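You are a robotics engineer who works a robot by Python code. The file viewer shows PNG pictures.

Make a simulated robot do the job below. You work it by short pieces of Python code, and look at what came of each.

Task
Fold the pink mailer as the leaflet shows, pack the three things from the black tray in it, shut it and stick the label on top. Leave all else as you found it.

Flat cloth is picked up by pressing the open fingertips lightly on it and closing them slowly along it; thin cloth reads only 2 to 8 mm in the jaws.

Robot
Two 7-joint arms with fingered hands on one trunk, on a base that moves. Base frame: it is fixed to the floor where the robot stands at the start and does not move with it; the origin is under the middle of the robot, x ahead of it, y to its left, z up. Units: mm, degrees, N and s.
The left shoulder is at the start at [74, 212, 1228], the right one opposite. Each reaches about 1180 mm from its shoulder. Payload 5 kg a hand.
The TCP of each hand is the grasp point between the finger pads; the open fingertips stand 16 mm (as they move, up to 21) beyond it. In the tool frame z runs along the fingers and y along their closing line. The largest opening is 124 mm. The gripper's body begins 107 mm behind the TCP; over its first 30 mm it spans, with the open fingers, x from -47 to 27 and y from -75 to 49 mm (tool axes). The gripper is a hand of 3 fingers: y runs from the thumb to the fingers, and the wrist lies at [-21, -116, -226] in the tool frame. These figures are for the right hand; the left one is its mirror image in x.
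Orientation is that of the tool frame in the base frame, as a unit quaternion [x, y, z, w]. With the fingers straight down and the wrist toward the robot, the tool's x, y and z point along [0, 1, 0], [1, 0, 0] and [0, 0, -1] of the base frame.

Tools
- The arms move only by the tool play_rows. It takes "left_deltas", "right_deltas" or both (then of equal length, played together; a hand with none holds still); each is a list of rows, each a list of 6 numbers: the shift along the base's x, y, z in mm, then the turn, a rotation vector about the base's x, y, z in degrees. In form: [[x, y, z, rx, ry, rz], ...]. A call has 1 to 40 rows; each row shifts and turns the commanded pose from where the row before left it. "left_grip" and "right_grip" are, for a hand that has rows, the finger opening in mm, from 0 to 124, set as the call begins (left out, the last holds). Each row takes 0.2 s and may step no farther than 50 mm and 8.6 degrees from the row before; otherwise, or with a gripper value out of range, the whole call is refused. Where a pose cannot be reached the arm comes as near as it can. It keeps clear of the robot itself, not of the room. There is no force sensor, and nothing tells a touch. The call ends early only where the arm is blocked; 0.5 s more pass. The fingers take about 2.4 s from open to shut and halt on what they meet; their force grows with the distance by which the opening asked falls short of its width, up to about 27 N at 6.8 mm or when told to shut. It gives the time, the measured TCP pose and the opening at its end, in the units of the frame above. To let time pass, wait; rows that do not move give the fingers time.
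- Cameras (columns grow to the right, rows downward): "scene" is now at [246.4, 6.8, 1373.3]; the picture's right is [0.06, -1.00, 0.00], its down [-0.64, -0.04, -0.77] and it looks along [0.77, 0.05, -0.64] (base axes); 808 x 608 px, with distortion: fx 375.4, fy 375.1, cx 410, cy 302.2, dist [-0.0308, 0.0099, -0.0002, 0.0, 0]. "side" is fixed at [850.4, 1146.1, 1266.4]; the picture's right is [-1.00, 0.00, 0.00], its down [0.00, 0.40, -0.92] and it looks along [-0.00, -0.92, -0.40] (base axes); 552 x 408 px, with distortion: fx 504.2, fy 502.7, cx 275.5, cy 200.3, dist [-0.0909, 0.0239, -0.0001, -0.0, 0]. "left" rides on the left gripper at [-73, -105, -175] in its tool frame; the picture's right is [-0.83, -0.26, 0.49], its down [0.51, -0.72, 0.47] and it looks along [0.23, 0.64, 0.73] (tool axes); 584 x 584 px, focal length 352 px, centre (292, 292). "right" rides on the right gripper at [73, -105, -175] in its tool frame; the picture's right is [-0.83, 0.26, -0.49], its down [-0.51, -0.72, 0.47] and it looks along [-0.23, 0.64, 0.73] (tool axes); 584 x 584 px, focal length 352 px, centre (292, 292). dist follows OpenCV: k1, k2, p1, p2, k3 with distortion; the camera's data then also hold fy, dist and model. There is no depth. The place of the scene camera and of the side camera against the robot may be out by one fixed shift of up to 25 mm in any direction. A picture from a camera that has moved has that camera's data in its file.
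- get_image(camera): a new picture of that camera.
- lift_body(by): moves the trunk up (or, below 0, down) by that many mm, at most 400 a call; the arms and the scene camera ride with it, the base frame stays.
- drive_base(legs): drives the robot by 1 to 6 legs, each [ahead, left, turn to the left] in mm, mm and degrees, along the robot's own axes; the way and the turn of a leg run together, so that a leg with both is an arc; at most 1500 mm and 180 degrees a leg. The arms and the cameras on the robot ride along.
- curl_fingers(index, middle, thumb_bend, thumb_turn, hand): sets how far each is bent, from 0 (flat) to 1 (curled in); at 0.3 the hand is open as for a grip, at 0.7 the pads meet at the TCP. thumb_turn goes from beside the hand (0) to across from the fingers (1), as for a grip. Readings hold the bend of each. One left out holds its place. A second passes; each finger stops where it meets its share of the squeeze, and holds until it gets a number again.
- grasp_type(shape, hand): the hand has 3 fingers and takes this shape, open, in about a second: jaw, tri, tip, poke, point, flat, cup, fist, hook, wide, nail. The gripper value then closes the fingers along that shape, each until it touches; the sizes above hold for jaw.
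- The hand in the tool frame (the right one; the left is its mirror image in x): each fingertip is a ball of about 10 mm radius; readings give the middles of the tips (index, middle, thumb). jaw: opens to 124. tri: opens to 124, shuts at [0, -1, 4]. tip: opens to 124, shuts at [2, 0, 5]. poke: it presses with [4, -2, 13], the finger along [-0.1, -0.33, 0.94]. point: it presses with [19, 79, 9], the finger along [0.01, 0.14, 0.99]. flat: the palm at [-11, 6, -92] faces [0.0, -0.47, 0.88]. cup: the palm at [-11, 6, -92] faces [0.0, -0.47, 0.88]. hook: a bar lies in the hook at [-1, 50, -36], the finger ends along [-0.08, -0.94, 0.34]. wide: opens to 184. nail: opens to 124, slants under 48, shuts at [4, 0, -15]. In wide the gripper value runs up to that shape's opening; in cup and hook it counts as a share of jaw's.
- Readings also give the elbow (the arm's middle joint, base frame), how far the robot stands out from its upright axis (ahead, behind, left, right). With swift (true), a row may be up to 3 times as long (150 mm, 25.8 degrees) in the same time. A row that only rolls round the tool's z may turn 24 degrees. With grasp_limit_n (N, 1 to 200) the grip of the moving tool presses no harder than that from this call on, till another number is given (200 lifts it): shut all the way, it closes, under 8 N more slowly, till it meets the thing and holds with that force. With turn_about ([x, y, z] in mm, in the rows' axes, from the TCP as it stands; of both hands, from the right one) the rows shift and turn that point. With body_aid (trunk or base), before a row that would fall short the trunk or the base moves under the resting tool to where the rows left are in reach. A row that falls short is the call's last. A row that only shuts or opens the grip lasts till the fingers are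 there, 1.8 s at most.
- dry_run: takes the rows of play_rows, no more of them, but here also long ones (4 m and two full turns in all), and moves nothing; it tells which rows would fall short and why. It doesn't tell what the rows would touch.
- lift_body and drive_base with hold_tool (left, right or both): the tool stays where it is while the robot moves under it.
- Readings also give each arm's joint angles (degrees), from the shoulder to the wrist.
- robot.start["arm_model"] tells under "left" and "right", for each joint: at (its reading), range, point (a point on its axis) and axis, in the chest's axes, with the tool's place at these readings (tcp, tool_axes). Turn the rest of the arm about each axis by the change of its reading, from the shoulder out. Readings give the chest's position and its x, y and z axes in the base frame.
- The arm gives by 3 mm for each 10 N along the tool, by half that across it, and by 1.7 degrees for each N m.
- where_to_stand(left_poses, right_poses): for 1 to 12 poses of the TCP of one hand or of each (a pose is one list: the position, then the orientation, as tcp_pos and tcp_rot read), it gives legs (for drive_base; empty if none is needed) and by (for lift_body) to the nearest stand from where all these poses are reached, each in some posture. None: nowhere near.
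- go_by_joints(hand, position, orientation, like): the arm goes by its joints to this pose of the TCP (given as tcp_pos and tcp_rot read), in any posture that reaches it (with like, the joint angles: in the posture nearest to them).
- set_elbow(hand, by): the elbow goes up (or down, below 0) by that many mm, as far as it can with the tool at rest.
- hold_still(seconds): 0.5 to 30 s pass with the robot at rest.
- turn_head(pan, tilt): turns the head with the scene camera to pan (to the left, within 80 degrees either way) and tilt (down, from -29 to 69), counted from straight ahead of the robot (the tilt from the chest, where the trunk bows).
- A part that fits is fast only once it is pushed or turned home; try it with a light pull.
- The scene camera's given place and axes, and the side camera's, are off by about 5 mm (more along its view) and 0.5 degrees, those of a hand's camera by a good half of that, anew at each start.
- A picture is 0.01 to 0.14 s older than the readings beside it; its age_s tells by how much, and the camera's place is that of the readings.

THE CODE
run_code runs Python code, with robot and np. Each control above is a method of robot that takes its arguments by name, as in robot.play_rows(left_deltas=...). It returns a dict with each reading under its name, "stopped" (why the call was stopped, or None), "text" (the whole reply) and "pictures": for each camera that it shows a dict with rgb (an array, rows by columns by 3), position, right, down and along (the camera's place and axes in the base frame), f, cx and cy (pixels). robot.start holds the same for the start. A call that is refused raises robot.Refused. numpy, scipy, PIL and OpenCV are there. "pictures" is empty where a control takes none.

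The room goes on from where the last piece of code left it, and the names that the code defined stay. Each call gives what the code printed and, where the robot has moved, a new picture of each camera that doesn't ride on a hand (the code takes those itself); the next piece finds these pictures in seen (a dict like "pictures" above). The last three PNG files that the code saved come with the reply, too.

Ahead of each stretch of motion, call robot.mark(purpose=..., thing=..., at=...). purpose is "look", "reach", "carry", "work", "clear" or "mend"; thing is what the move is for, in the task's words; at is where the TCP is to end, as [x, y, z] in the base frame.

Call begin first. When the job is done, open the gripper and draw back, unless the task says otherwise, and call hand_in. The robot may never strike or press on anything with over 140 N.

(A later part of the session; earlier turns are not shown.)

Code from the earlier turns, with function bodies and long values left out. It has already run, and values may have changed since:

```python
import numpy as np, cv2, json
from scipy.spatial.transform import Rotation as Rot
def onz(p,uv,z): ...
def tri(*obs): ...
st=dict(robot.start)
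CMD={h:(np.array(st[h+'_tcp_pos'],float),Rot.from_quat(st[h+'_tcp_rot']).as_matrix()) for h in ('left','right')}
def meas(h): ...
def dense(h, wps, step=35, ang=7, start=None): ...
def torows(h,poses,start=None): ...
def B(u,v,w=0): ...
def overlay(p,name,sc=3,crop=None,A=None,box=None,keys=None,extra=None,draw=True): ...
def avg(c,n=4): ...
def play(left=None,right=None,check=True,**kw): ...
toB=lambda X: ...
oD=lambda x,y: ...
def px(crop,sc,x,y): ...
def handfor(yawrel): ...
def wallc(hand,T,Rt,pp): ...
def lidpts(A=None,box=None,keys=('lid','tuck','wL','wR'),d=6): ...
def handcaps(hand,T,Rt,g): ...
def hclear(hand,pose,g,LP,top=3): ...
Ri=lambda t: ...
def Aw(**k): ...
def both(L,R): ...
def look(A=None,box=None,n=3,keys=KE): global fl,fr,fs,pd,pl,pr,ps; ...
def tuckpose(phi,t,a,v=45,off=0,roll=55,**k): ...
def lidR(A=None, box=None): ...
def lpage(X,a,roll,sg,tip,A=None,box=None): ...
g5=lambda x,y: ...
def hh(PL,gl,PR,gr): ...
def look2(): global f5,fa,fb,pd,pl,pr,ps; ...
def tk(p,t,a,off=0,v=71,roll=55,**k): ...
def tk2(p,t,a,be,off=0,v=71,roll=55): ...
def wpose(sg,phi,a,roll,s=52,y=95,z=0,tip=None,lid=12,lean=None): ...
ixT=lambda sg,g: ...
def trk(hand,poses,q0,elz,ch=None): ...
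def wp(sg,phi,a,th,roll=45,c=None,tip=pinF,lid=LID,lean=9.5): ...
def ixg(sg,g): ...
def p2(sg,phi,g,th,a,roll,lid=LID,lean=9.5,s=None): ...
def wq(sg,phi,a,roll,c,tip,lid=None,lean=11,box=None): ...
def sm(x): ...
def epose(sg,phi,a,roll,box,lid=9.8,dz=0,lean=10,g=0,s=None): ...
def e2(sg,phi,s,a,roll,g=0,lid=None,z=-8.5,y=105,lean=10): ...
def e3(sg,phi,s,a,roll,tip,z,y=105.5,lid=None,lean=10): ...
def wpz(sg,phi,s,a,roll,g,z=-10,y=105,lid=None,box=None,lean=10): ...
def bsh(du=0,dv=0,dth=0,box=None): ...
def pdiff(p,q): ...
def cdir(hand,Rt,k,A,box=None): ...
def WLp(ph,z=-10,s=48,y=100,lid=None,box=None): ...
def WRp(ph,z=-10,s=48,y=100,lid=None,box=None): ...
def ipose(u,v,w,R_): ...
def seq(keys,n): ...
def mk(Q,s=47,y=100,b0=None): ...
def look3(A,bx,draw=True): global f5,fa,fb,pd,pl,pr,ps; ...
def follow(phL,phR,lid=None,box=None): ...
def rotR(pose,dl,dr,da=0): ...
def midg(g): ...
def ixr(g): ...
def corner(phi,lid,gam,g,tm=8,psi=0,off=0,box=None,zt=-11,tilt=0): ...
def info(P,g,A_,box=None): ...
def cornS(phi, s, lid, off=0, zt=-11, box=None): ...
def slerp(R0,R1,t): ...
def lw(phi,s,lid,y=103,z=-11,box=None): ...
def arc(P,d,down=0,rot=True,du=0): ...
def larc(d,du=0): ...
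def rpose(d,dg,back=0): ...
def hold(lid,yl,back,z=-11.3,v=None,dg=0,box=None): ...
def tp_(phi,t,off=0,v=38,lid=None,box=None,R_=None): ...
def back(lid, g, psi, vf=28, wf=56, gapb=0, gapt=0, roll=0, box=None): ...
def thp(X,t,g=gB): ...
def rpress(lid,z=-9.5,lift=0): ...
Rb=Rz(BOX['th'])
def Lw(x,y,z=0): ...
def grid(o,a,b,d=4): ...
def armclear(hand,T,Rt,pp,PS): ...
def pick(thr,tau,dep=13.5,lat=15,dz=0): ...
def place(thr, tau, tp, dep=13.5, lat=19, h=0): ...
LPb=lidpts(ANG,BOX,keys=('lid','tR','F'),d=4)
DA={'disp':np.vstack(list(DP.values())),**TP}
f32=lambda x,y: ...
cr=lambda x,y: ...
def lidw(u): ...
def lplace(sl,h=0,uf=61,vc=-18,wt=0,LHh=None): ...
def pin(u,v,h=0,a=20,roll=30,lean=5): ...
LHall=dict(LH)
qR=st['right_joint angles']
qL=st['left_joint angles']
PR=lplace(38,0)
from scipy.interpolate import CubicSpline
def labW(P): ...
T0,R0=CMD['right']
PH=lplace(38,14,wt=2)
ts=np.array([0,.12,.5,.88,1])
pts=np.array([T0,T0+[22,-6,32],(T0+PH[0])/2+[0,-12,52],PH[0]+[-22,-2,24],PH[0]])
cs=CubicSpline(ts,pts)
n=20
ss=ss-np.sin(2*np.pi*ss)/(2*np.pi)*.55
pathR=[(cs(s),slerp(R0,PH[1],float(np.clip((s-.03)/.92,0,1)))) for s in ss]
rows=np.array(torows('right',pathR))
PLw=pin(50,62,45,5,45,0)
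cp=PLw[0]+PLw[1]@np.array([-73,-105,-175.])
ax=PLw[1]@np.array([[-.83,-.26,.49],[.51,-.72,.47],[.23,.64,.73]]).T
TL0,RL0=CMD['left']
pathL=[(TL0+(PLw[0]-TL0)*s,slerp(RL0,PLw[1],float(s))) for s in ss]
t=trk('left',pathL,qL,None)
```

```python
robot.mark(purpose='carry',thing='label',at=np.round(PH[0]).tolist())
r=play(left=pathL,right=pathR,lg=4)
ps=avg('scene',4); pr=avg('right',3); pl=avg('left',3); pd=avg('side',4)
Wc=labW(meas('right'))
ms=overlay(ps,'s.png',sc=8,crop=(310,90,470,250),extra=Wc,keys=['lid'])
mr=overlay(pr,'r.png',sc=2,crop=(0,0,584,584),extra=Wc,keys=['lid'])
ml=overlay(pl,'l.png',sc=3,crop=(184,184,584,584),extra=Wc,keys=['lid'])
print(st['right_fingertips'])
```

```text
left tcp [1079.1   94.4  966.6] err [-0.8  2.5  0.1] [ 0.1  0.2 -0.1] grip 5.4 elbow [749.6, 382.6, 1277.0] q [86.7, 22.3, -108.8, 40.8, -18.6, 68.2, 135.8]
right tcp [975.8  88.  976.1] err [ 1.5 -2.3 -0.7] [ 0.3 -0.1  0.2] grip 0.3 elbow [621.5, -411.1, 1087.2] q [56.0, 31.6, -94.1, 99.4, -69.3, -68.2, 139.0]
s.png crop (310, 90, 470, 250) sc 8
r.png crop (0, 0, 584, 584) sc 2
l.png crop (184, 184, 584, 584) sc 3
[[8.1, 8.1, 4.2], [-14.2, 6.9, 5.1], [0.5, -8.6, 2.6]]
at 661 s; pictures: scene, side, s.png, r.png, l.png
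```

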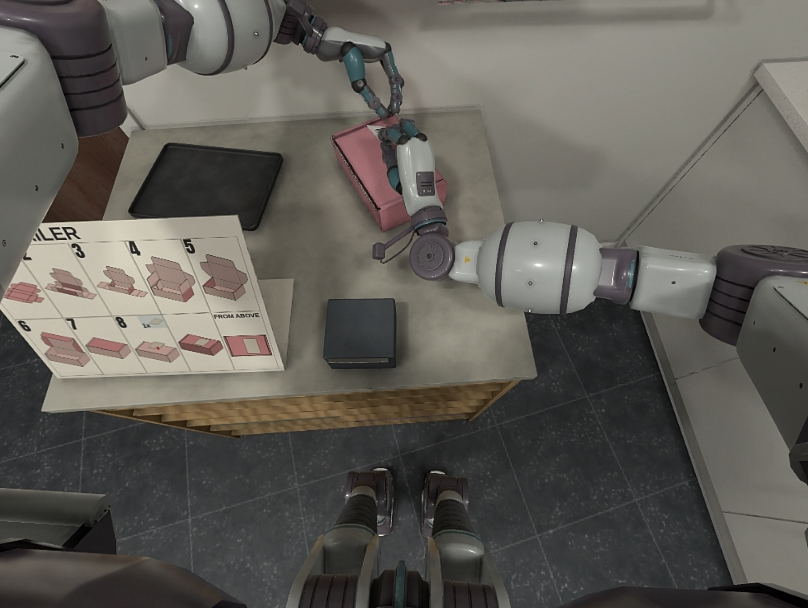

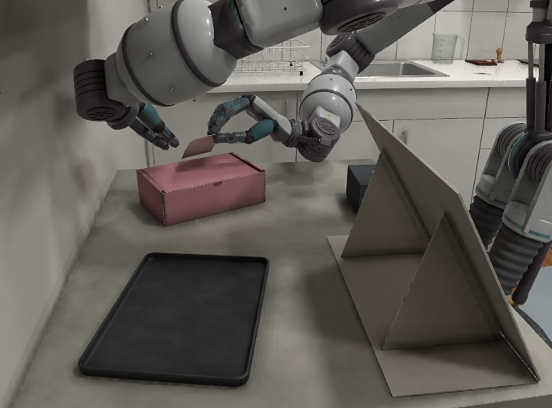

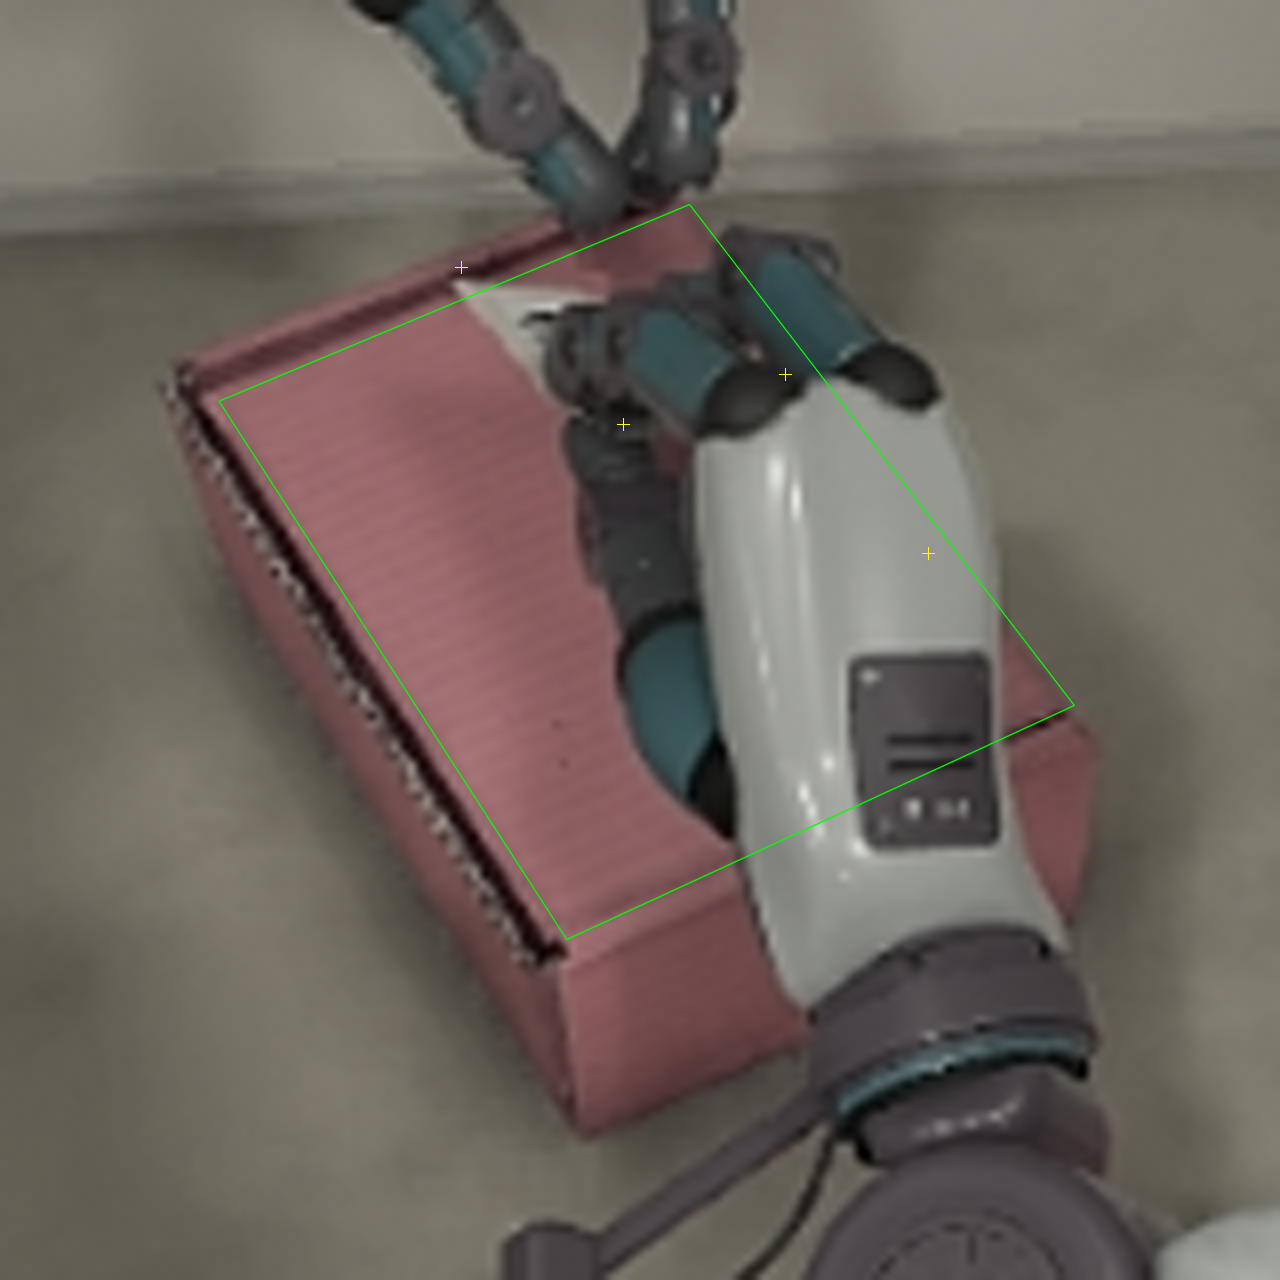

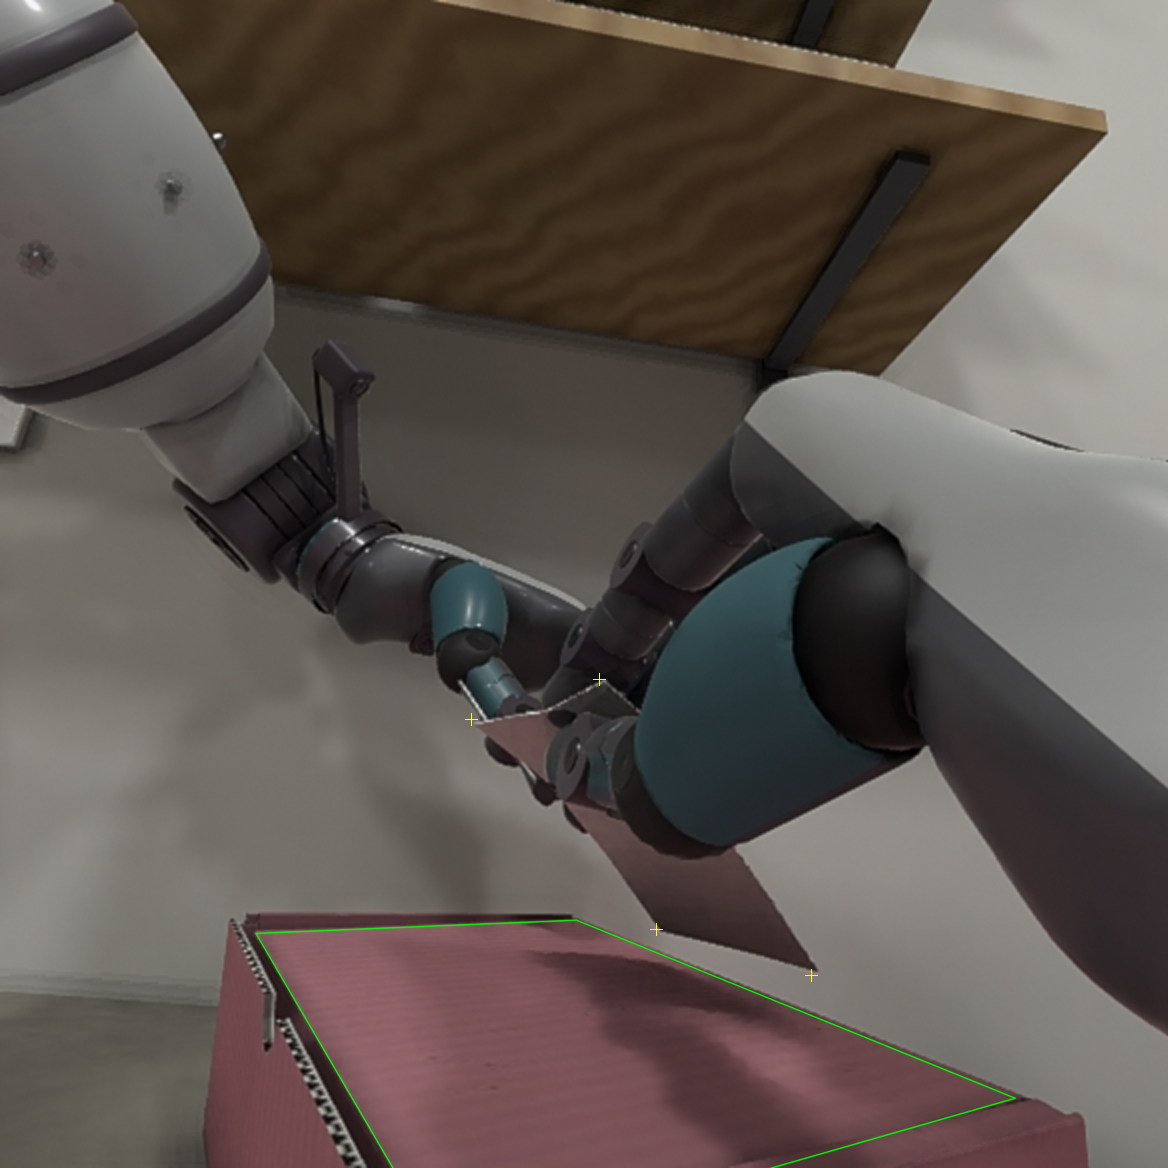

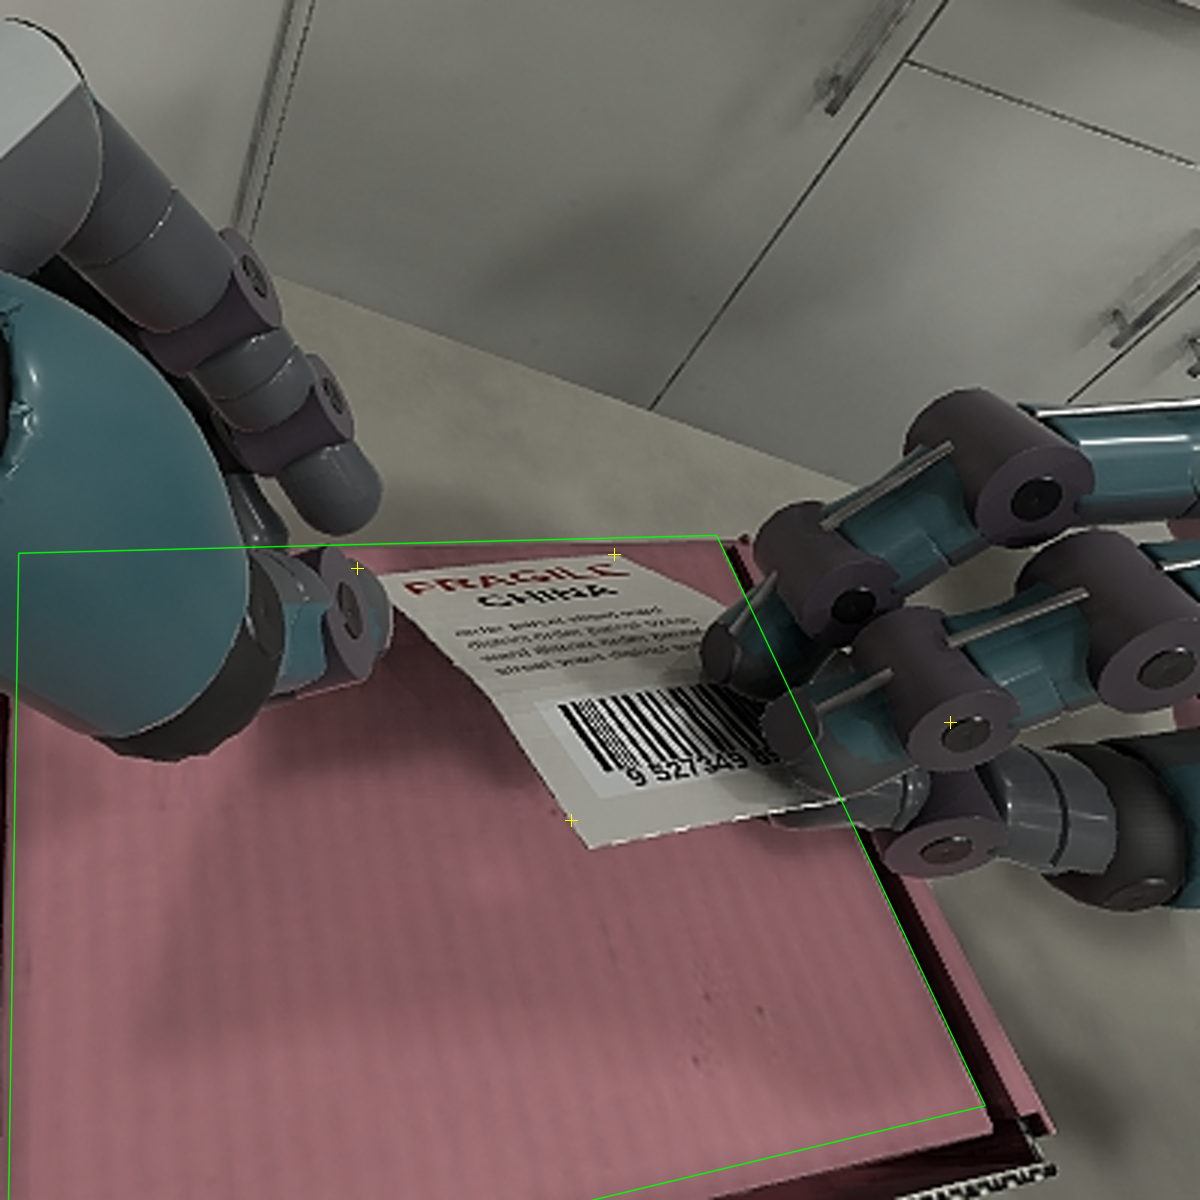

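```python
md=overlay(pd,'d.png',sc=9,crop=(130,115,275,230),extra=Wc,keys=['lid'])
ml2=overlay(pl,'l.png',sc=8,crop=(290,345,450,480),extra=Wc,keys=['lid'],draw=False)
mr2=overlay(pr,'r.png',sc=6,crop=(220,320,440,510),extra=Wc,keys=['lid'],draw=False)
```

```text
d.png crop (130, 115, 275, 230) sc 9
l.png crop (290, 345, 450, 480) sc 8
r.png crop (220, 320, 440, 510) sc 6
at 661 s; pictures: d.png, l.png, r.png
```

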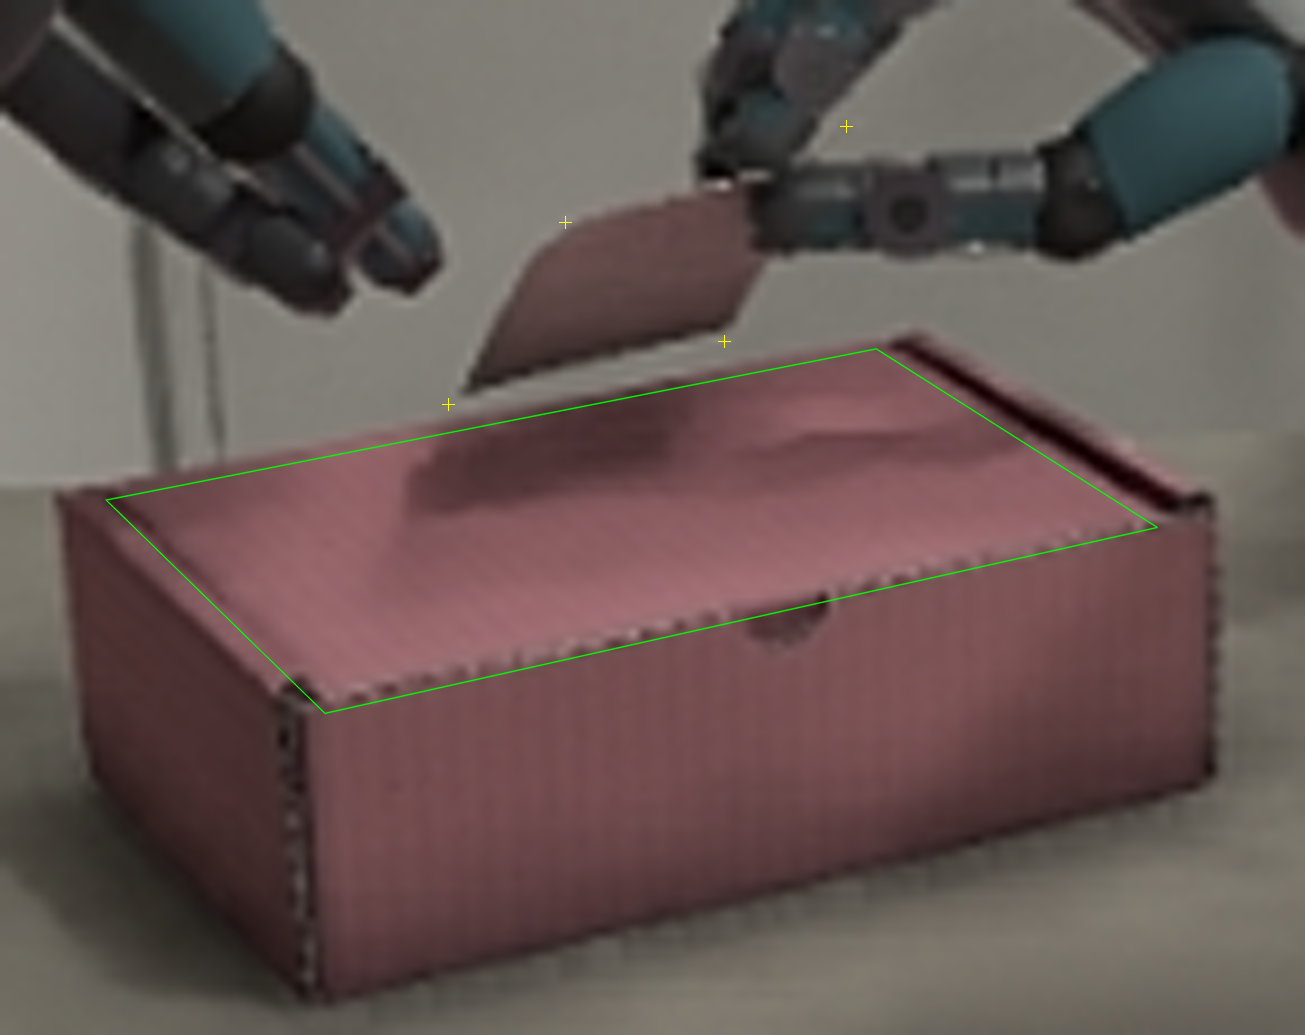

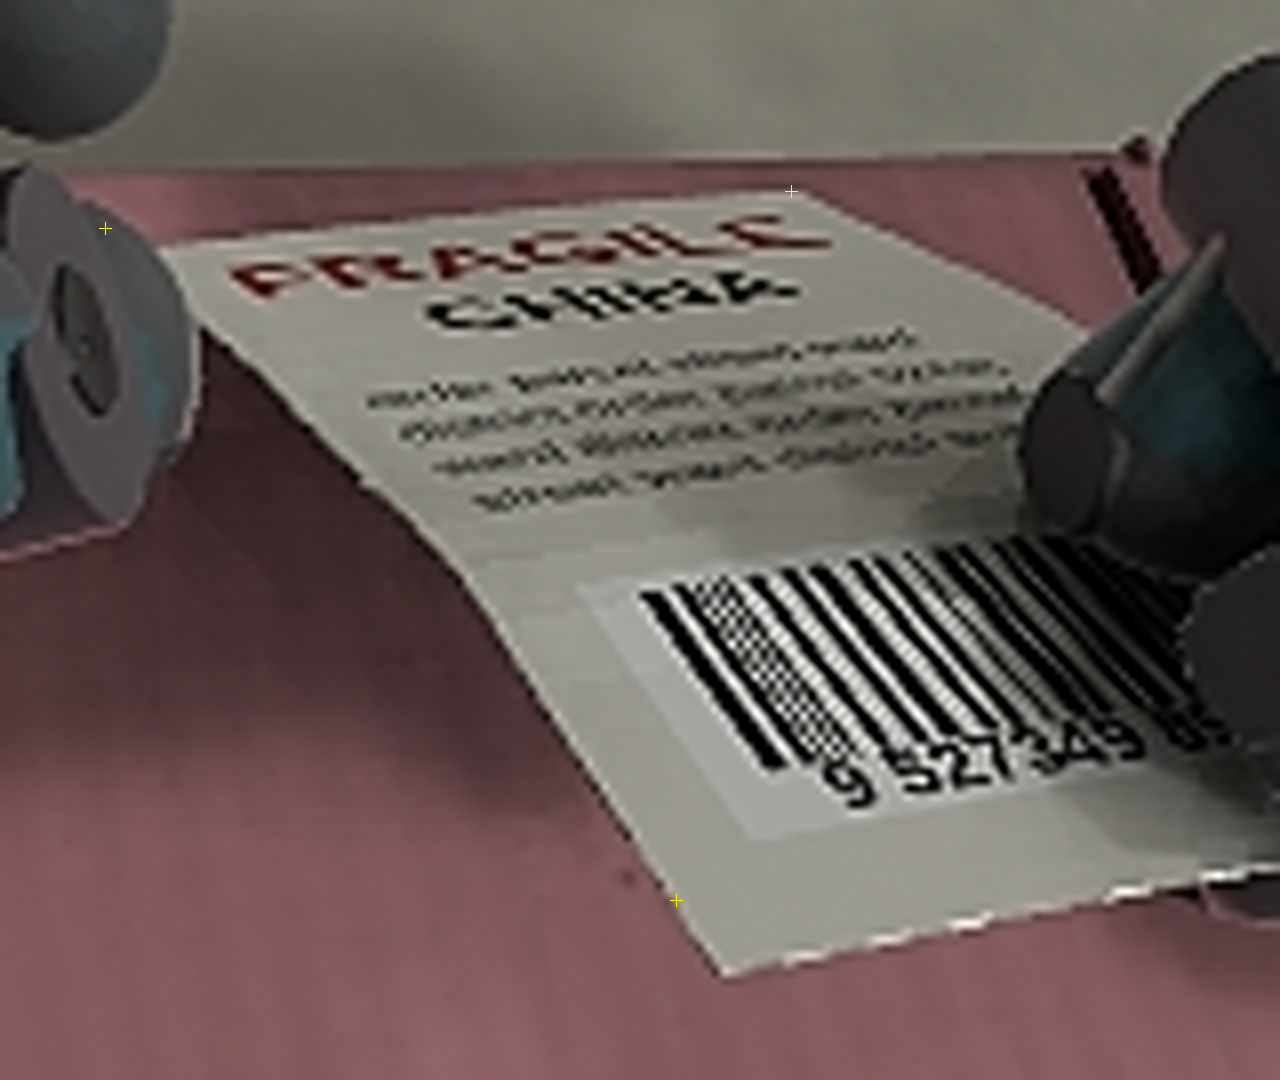

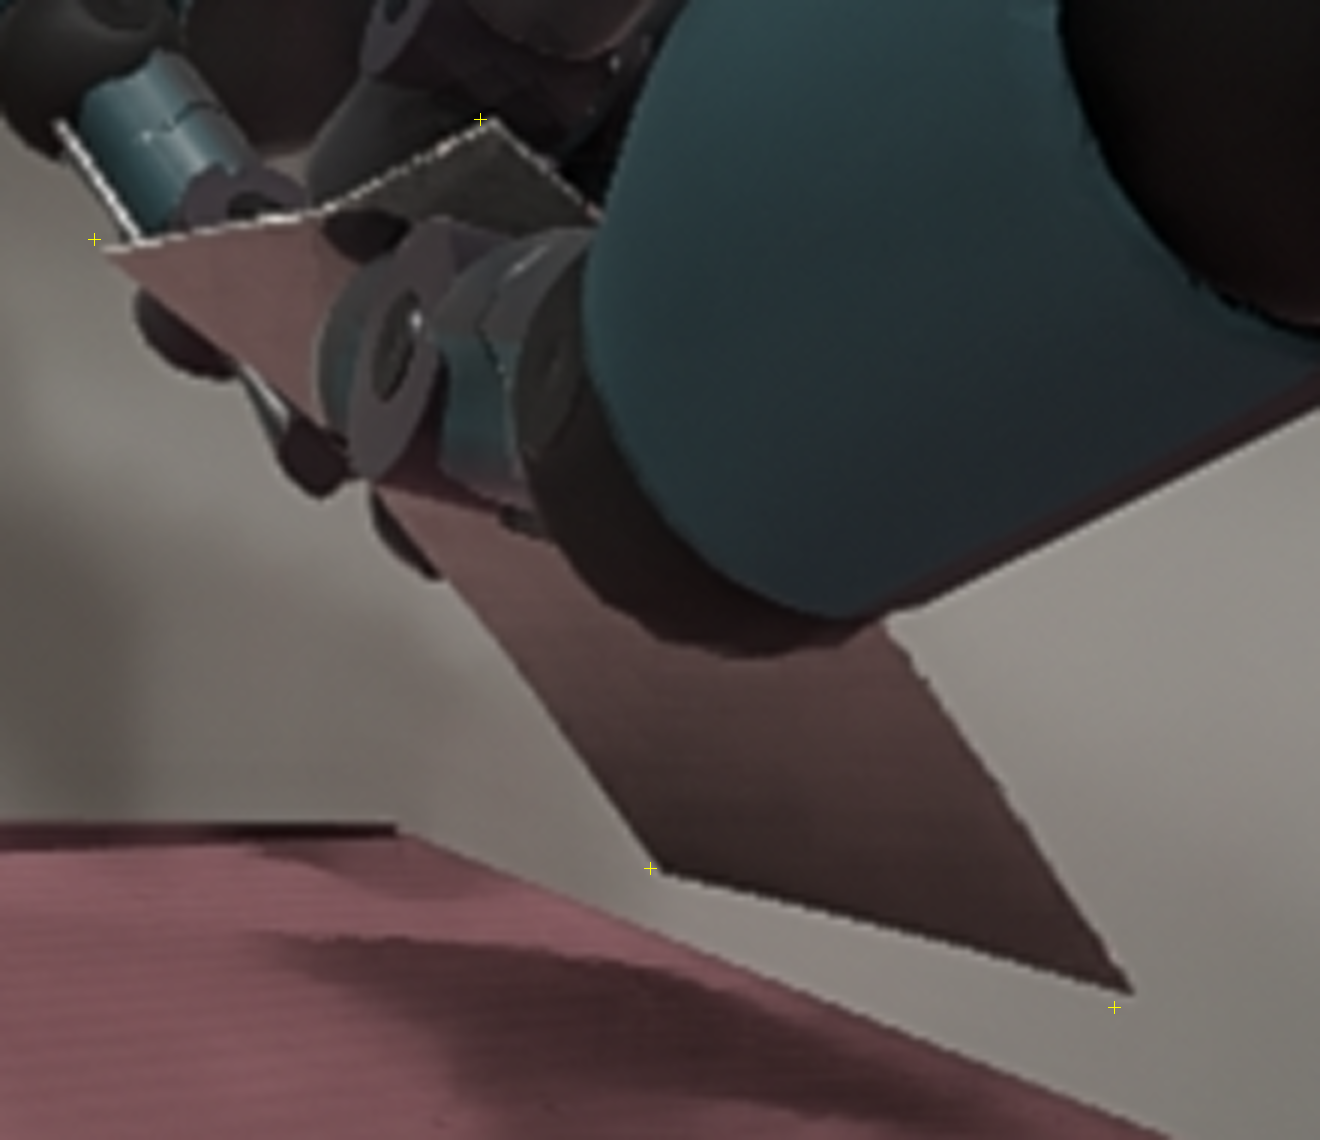

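```python
c2=lambda m,x,y:tuple(np.array(m(x,y))-np.array([2.5,3.5]))
def sh(n,*o):
    X,res=tri(*o); print(n,np.round(toB(X),1),res); return X
FLw=sh('FL',(pl,ml2(126,249)),(pr,c2(mr2,660,870)))
sh('FL+side',(pl,ml2(126,249)),(pr,c2(mr2,660,870)),(pd,md(465,392)))
FRw=sh('FR',(pl,ml2(800,188)),(pr,c2(mr2,1133,993)))
sh('FR+side',(pl,ml2(800,188)),(pr,c2(mr2,1133,993)),(pd,md(731,326)))
NLw=sh('NL',(pl,ml2(725,975)),(pr,c2(mr2,103,250)))
sh('NL+scene',(pl,ml2(725,975)),(pr,c2(mr2,103,250)),(ps,ms(452,282)))
# lid corners
sh('lid back right',(pl,ml2(1092,162)),(pr,c2(mr,1022,1100)))
for nm,p,uv in (('front right L',pl,ml(993,1130)),('back right L',pl,ml2(1092,162)),('front left R',pr,c2(mr,256,931)),('back left R',pr,c2(mr,578,920)),('back right R',pr,c2(mr,1022,1100))):
    print(nm,np.round(toB(onz(p,uv,821.6+(71.5 if 'front' in nm else 76))),1))
print(np.linalg.norm(FLw-FRw),np.linalg.norm(FLw-NLw))
print(np.round([toB(x) for x in Wc],1))
```

```text
FL [60.5 20.  89.5] [0.7, 0.7]
FL+side [60.  19.  90.2] [1.6, 0.5, 1.4]
FR [ 63.3 -55.9  92.5] [0.9, 0.9]
FR+side [ 62.9 -56.6  93.1] [1.6, 0.4, 1.3]
NL [-29.1  20.6 157.6] [1.3, 1.3]
NL+scene [-29.3  20.2 157.2] [1.2, 1.6, 0.5]
lid back right [  75.3 -109.    76.1] [0.7, 0.7]
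front right L [ -74.6 -104.3   71.5]
back right L [  74.6 -108.2   76. ]
front left R [-71.5 113.3  71.5]
back left R [ 81.8 115.3  76. ]
back right R [  77.7 -108.2   76. ]
76.02742926076087 112.51182160110999
[[-25.8  23.  157.4]
 [ 63.4  21.2  87.4]
 [ 63.7 -55.9  89.8]
 [-19.7 -52.9 167.1]]
at 661 s; pictures: none, as the robot has not moved
```

```python
T,R=meas('right')
LH2={k:R.T@(X-T) for k,X in (('FL',FLw),('FR',FRw),('NL',NLw))}
print({k:np.round(v,1) for k,v in LH2.items()})
errR=T-CMD['right'][0]
PT=lplace(37,0.5,uf=60,vc=-17,wt=0.5,LHh=LH2)
print('touch TCP',np.round(toB(PT[0]),1),'now',np.round(toB(T),1),np.degrees(Rot.from_matrix(Rb.T@PT[1]@R.T@Rb).as_rotvec()).round(1))
vax=Rb@np.array([0,1.,0])
def laid(dh,du,ds,P=PT): return (P[0]+Rb@np.array([du,0,dh]),Rot.from_rotvec(vax*np.radians(ds)).as_matrix()@P[1])
qR=st['right_joint angles']; qL=st['left_joint angles']
for dh,du,ds in((0,0,0),(-8,-5,5),(-16,-9,10),(-20,-10,14),(-24,-11,18),(-20,-10,20)):
    P=laid(dh,du,ds); q,e,pp,c=trk('right',[P],qR,1087)[-1]
    print((dh,du,ds),np.round(toB(P[0])),np.round(q),round(float(e),1),armclear('right',P[0],P[1],pp,DA),hclear('right',P,0,LPb,2),hclear('right',P,30,LPb,1),hh(pin(49,4,0,5,45,0),5,P,0),hh(pin(49,4,0,5,45,0),5,P,30))
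```

```text
{'FL': array([-81. , -17. ,  76.5]), 'FR': array([-93.3, -33. ,   3.2]), 'NL': array([25.5, 11.4, 53.7])}
touch TCP [-14.5 -35.5 138.4] now [-11.6 -37.2 154.5] [ 1.8 -0.3 -2.1]
(0, 0, 0) [-14. -36. 138.] [ 57.  29. -97.  96. -70. -73. 141.] 0.0 {'disp': (24, 'wrist'), 'table': (29, 'wrist')} [(24.3, 'th1', 'tR'), (28.7, 'th1', 'lid')] [(17.0, 'th1', 'tR')] (27, 'th2', 'mid3') (31, 'th2', 'mid3')
(-8, -5, 5) [-20. -36. 130.] [ 57.  28. -98.  95. -68. -75. 145.] 0.0 {'disp': (14, 'wrist'), 'table': (25, 'wrist')} [(18.3, 'th1', 'tR'), (22.5, 'th1', 'lid')] [(11.2, 'th1', 'tR')] (25, 'th2', 'mid3') (26, 'th2', 'mid3')
(-16, -9, 10) [-24. -36. 122.] [  57.   27. -100.   95.  -65.  -76.  149.] 0.0 {'disp': (6, 'wrist'), 'table': (21, 'wrist')} [(12.0, 'th1', 'tR'), (16.4, 'th1', 'lid')] [(5.5, 'th1', 'tR')] (24, 'th2', 'mid3') (21, 'th2', 'mid3')
(-20, -10, 14) [-24. -36. 118.] [  57.   27. -100.   95.  -63.  -77.  152.] 0.0 {'disp': (2, 'wrist'), 'table': (21, 'wrist')} [(9.6, 'th1', 'tR'), (13.9, 'th1', 'lid')] [(3.7, 'th1', 'tR')] (23, 'th3', 'mid3') (19, 'th2', 'mid3')
(-24, -11, 18) [-26. -36. 114.] [  57.   27. -100.   95.  -61.  -78.  155.] 0.0 {'disp': (-2, 'wrist'), 'table': (20, 'wrist')} [(7.4, 'th1', 'tR'), (11.5, 'th1', 'lid')] [(1.9, 'th1', 'tR')] (22, 'th3', 'mid3') (18, 'th2', 'mid3')
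(-20, -10, 20) [-24. -36. 118.] [  57.   27. -100.   96.  -60.  -77.  156.] 0.0 {'disp': (-2, 'wrist'), 'table': (26, 'wrist')} [(12.1, 'th1', 'tR'), (16.3, 'th1', 'lid')] [(6.7, 'th1', 'tR')] (22, 'th3', 'mid3') (18, 'th2', 'mid3')
at 661 s; pictures: none, as the robot has not moved
```

```python
PT=lplace(39,-1.5,uf=60,vc=-17,wt=1.2,LHh=LH2)
PTc=(PT[0]-errR*.8,PT[1])
q,e,pp,c=trk('right',[PT],qR,1087)[-1]; print(np.round(toB(PT[0]),1),armclear('right',PT[0],PT[1],pp,DA))
robot.mark(purpose='carry',thing='label',at=np.round(PT[0]).tolist())
r=play(right=dense('right',[(PTc[0]+[0,0,6],PTc[1],5),(PTc[0],None,3)],ang=2))
def lookL():
    global ps,pr,pl,pd,ms,mr,ml,md
    ps=avg('scene',3); pr=avg('right',3); pl=avg('left',3); pd=avg('side',4)
    tgt=np.array([B(u,v,lidw(u)) for u,v in((59,21.5),(59,-55.5),(-56.6,-55.5),(-56.6,21.5))])
    md=overlay(pd,'d.png',sc=7,crop=(125,95,375,230),extra=tgt,keys=['lid'],draw=False)
    mr=overlay(pr,'r.png',sc=3,crop=(100,284,560,584),extra=tgt,keys=['lid'])
    ml=overlay(pl,'l.png',sc=3.5,crop=(224,264,584,584),extra=tgt,keys=['lid'])
lookL()
```

```text
[-12.2 -34.7 139.2] {'disp': (25, 'wrist'), 'table': (35, 'wrist')}
right tcp [976.3  90.6 961.6] err [-0.1 -1.2  0.2] [-0.2  0.   0. ] grip 0.3 elbow [621.7, -397.8, 1077.2] q [54.7, 29.8, -94.2, 97.0, -69.8, -71.0, 140.4]
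d.png crop (125, 95, 375, 230) sc 7
r.png crop (100, 284, 560, 584) sc 3
l.png crop (224, 264, 584, 584) sc 3.5
at 662 s; pictures: scene, side, d.png, r.png, l.png
```

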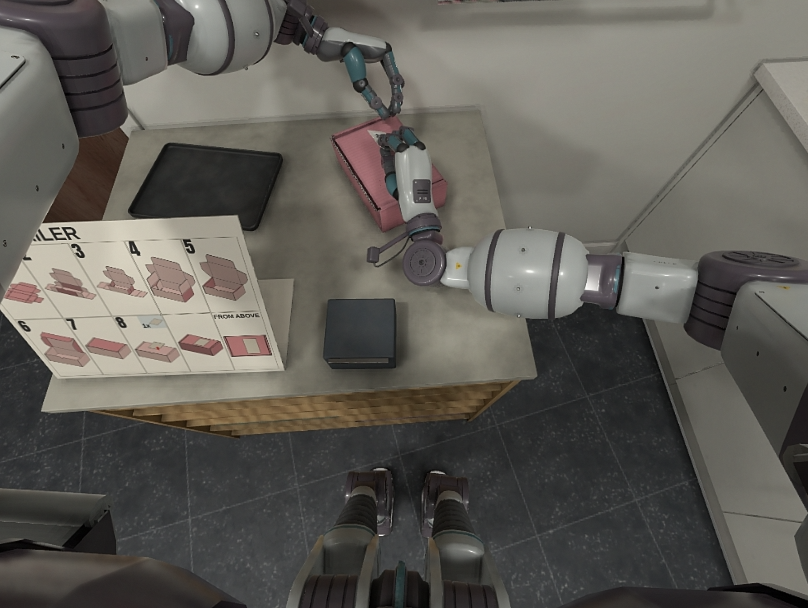

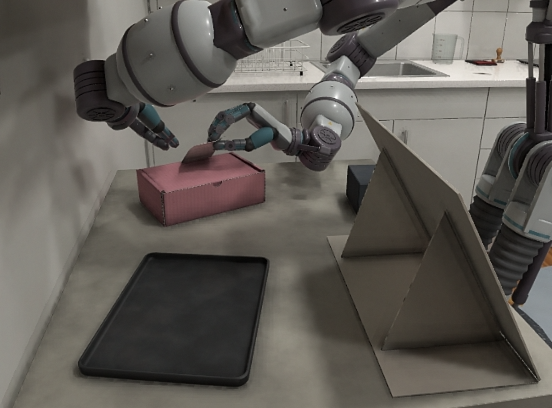

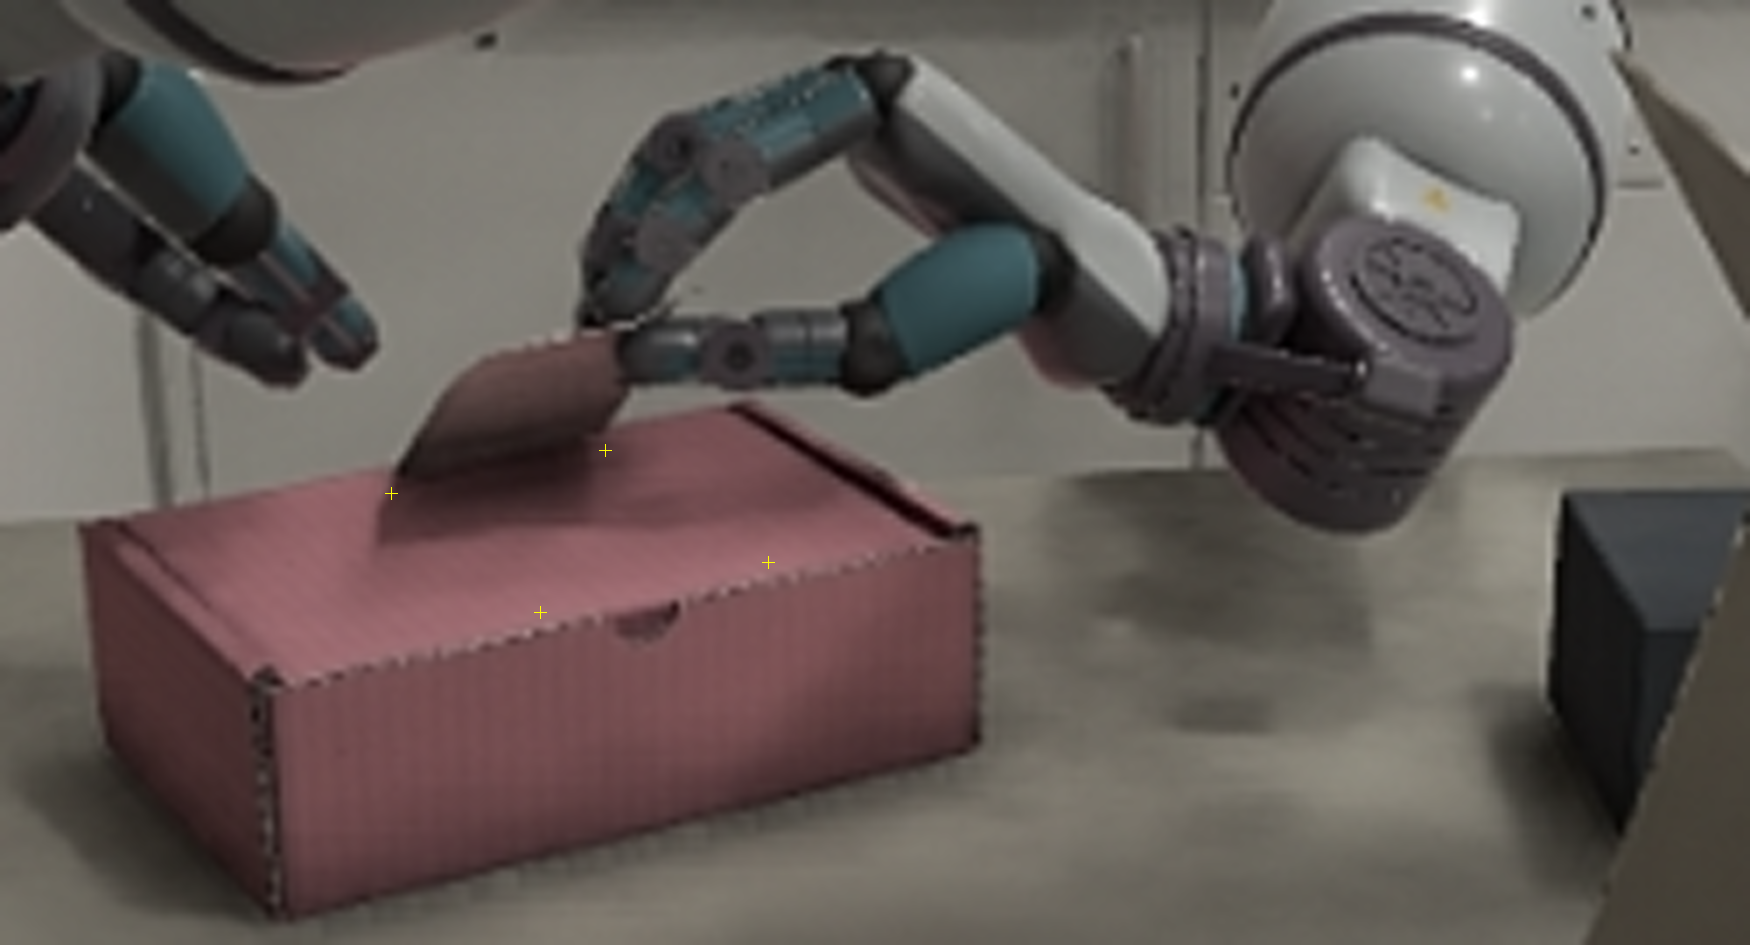

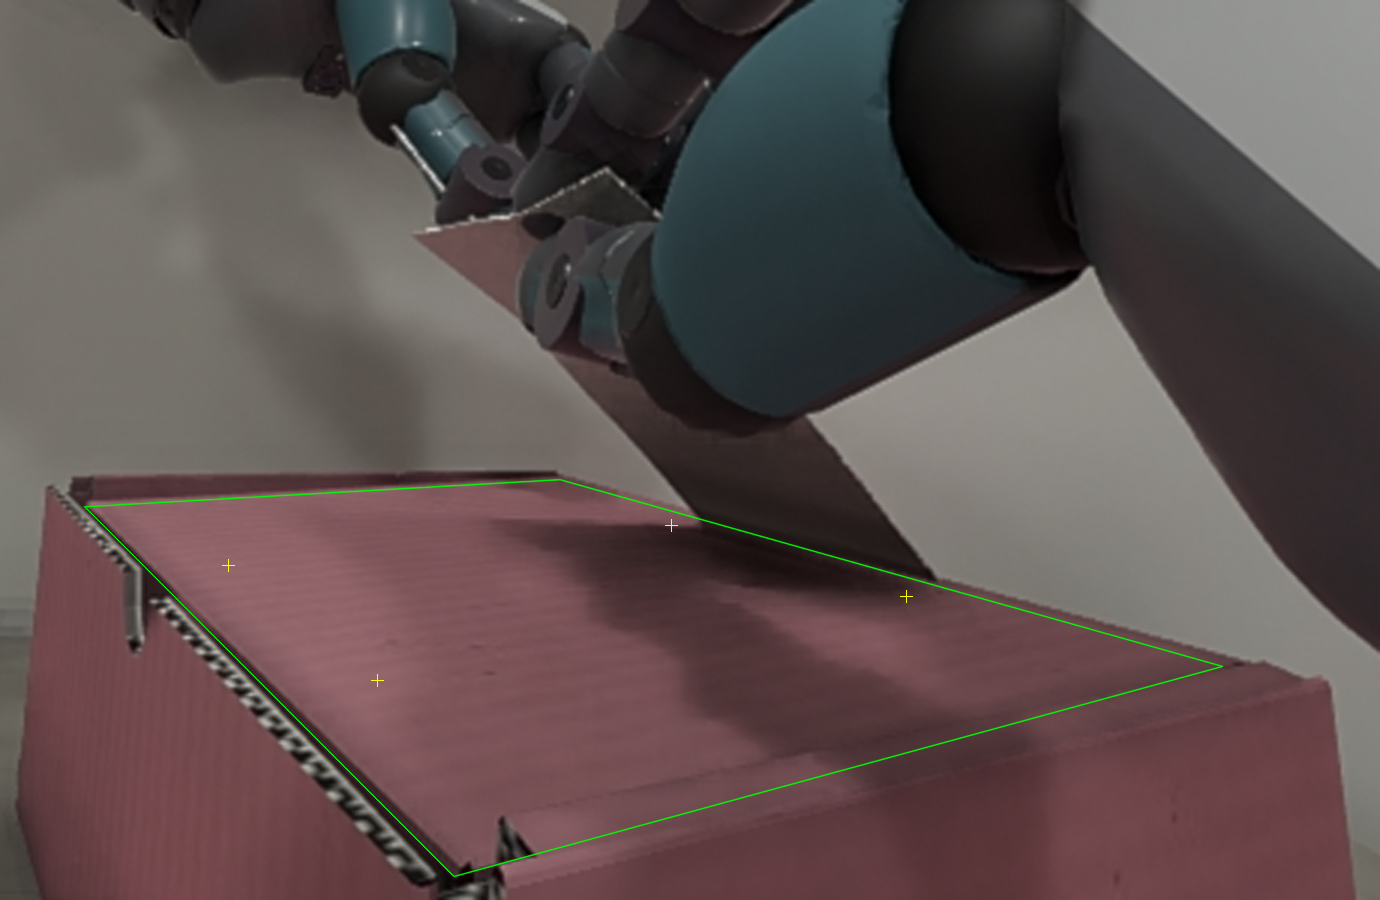

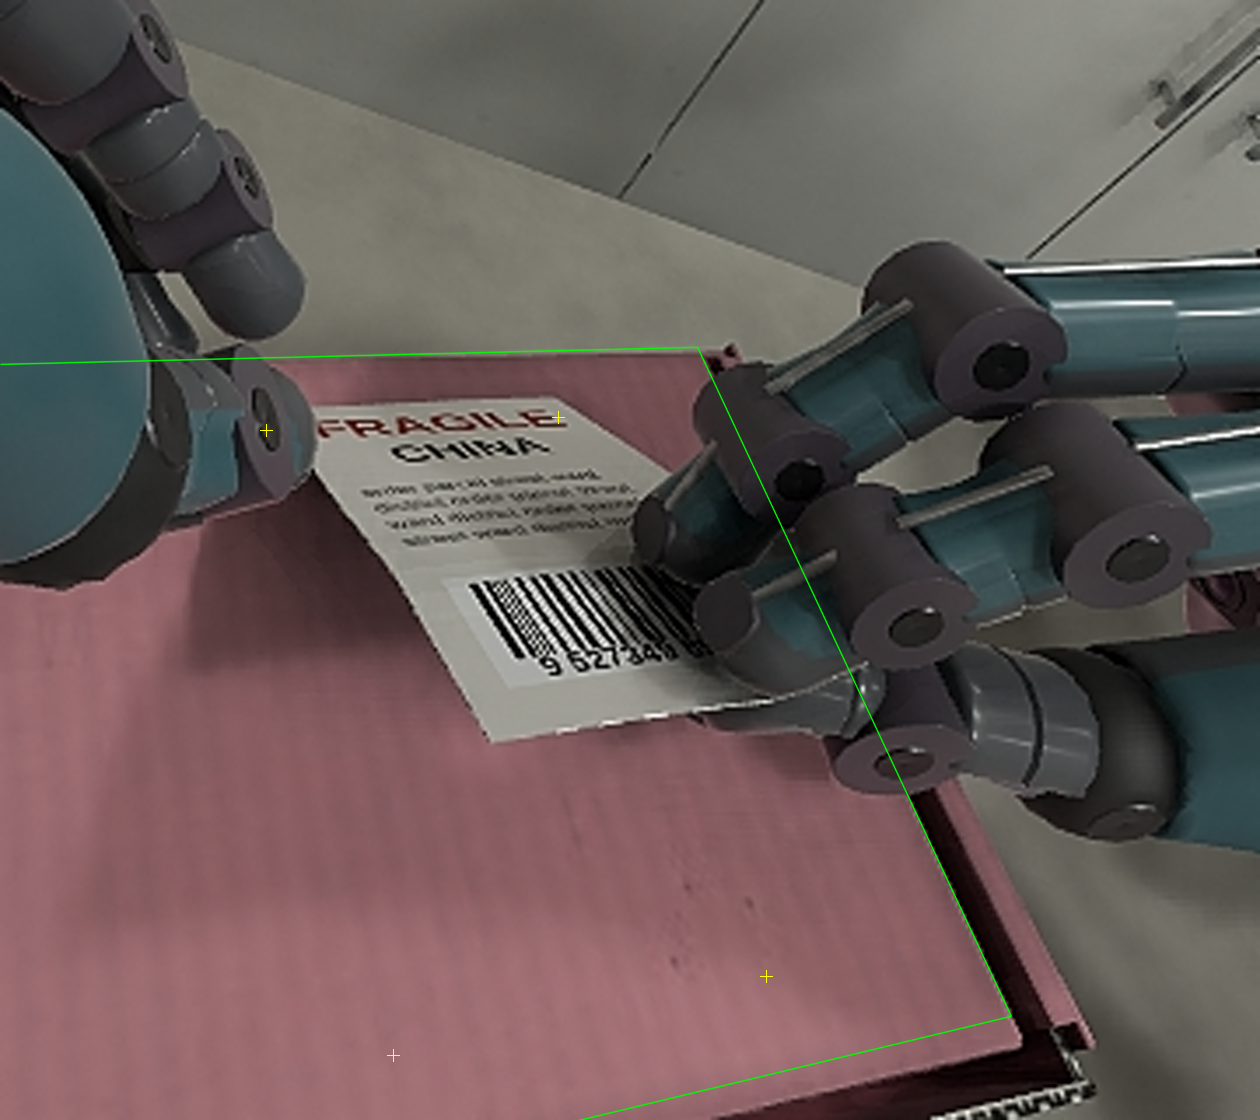

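```python
FRw=sh('FR',(pl,ml(557,397)),(pr,c2(mr,935,579)))
sh('NL',(pl,ml(492,741)),(pr,c2(mr,413,234)))
for z in (75.5,77,79):
  print(z,[np.round(toB(onz(p,uv,821.6+z)),1) for p,uv in ((pl,ml(557,397)),(pl,ml(318,407)),(pr,c2(mr,935,579)),(pr,c2(mr,703,523)),(pl,ml(300,364)),(pl,ml(690,351)))])
overlay(pr,'r.png',sc=9,crop=(300,430,450,510),draw=False)
overlay(pl,'l.png',sc=10,crop=(295,350,425,440),draw=False)
```

```text
FR [ 63.7 -55.7  79.5] [1.4, 1.4]
NL [-27.1  22.8 143.8] [1.9, 1.9]
75.5 [array([ 64.6, -57.1,  75.5]), array([64.3,  7.6, 75.5]), array([ 87.8, -37.4,  75.5]), array([80.1, 37.1, 75.5]), array([76.1,  9.5, 75.5]), array([  76.9, -103.2,   75.5])]
77 [array([ 63.7, -56. ,  77. ]), array([63.5,  8.3, 77. ]), array([ 80.7, -43.2,  77. ]), array([73.3, 28.9, 77. ]), array([75.2, 10.1, 77. ]), array([  76. , -101.8,   77. ])]
79 [array([ 62.6, -54.6,  79. ]), array([62.3,  9.1, 79. ]), array([ 71.3, -50.8,  79. ]), array([64.2, 18.1, 79. ]), array([73.9, 11. , 79. ]), array([  74.8, -100. ,   79. ])]
r.png crop (300, 430, 450, 510) sc 9
l.png crop (295, 350, 425, 440) sc 10
at 662 s; pictures: r.png, l.png
```

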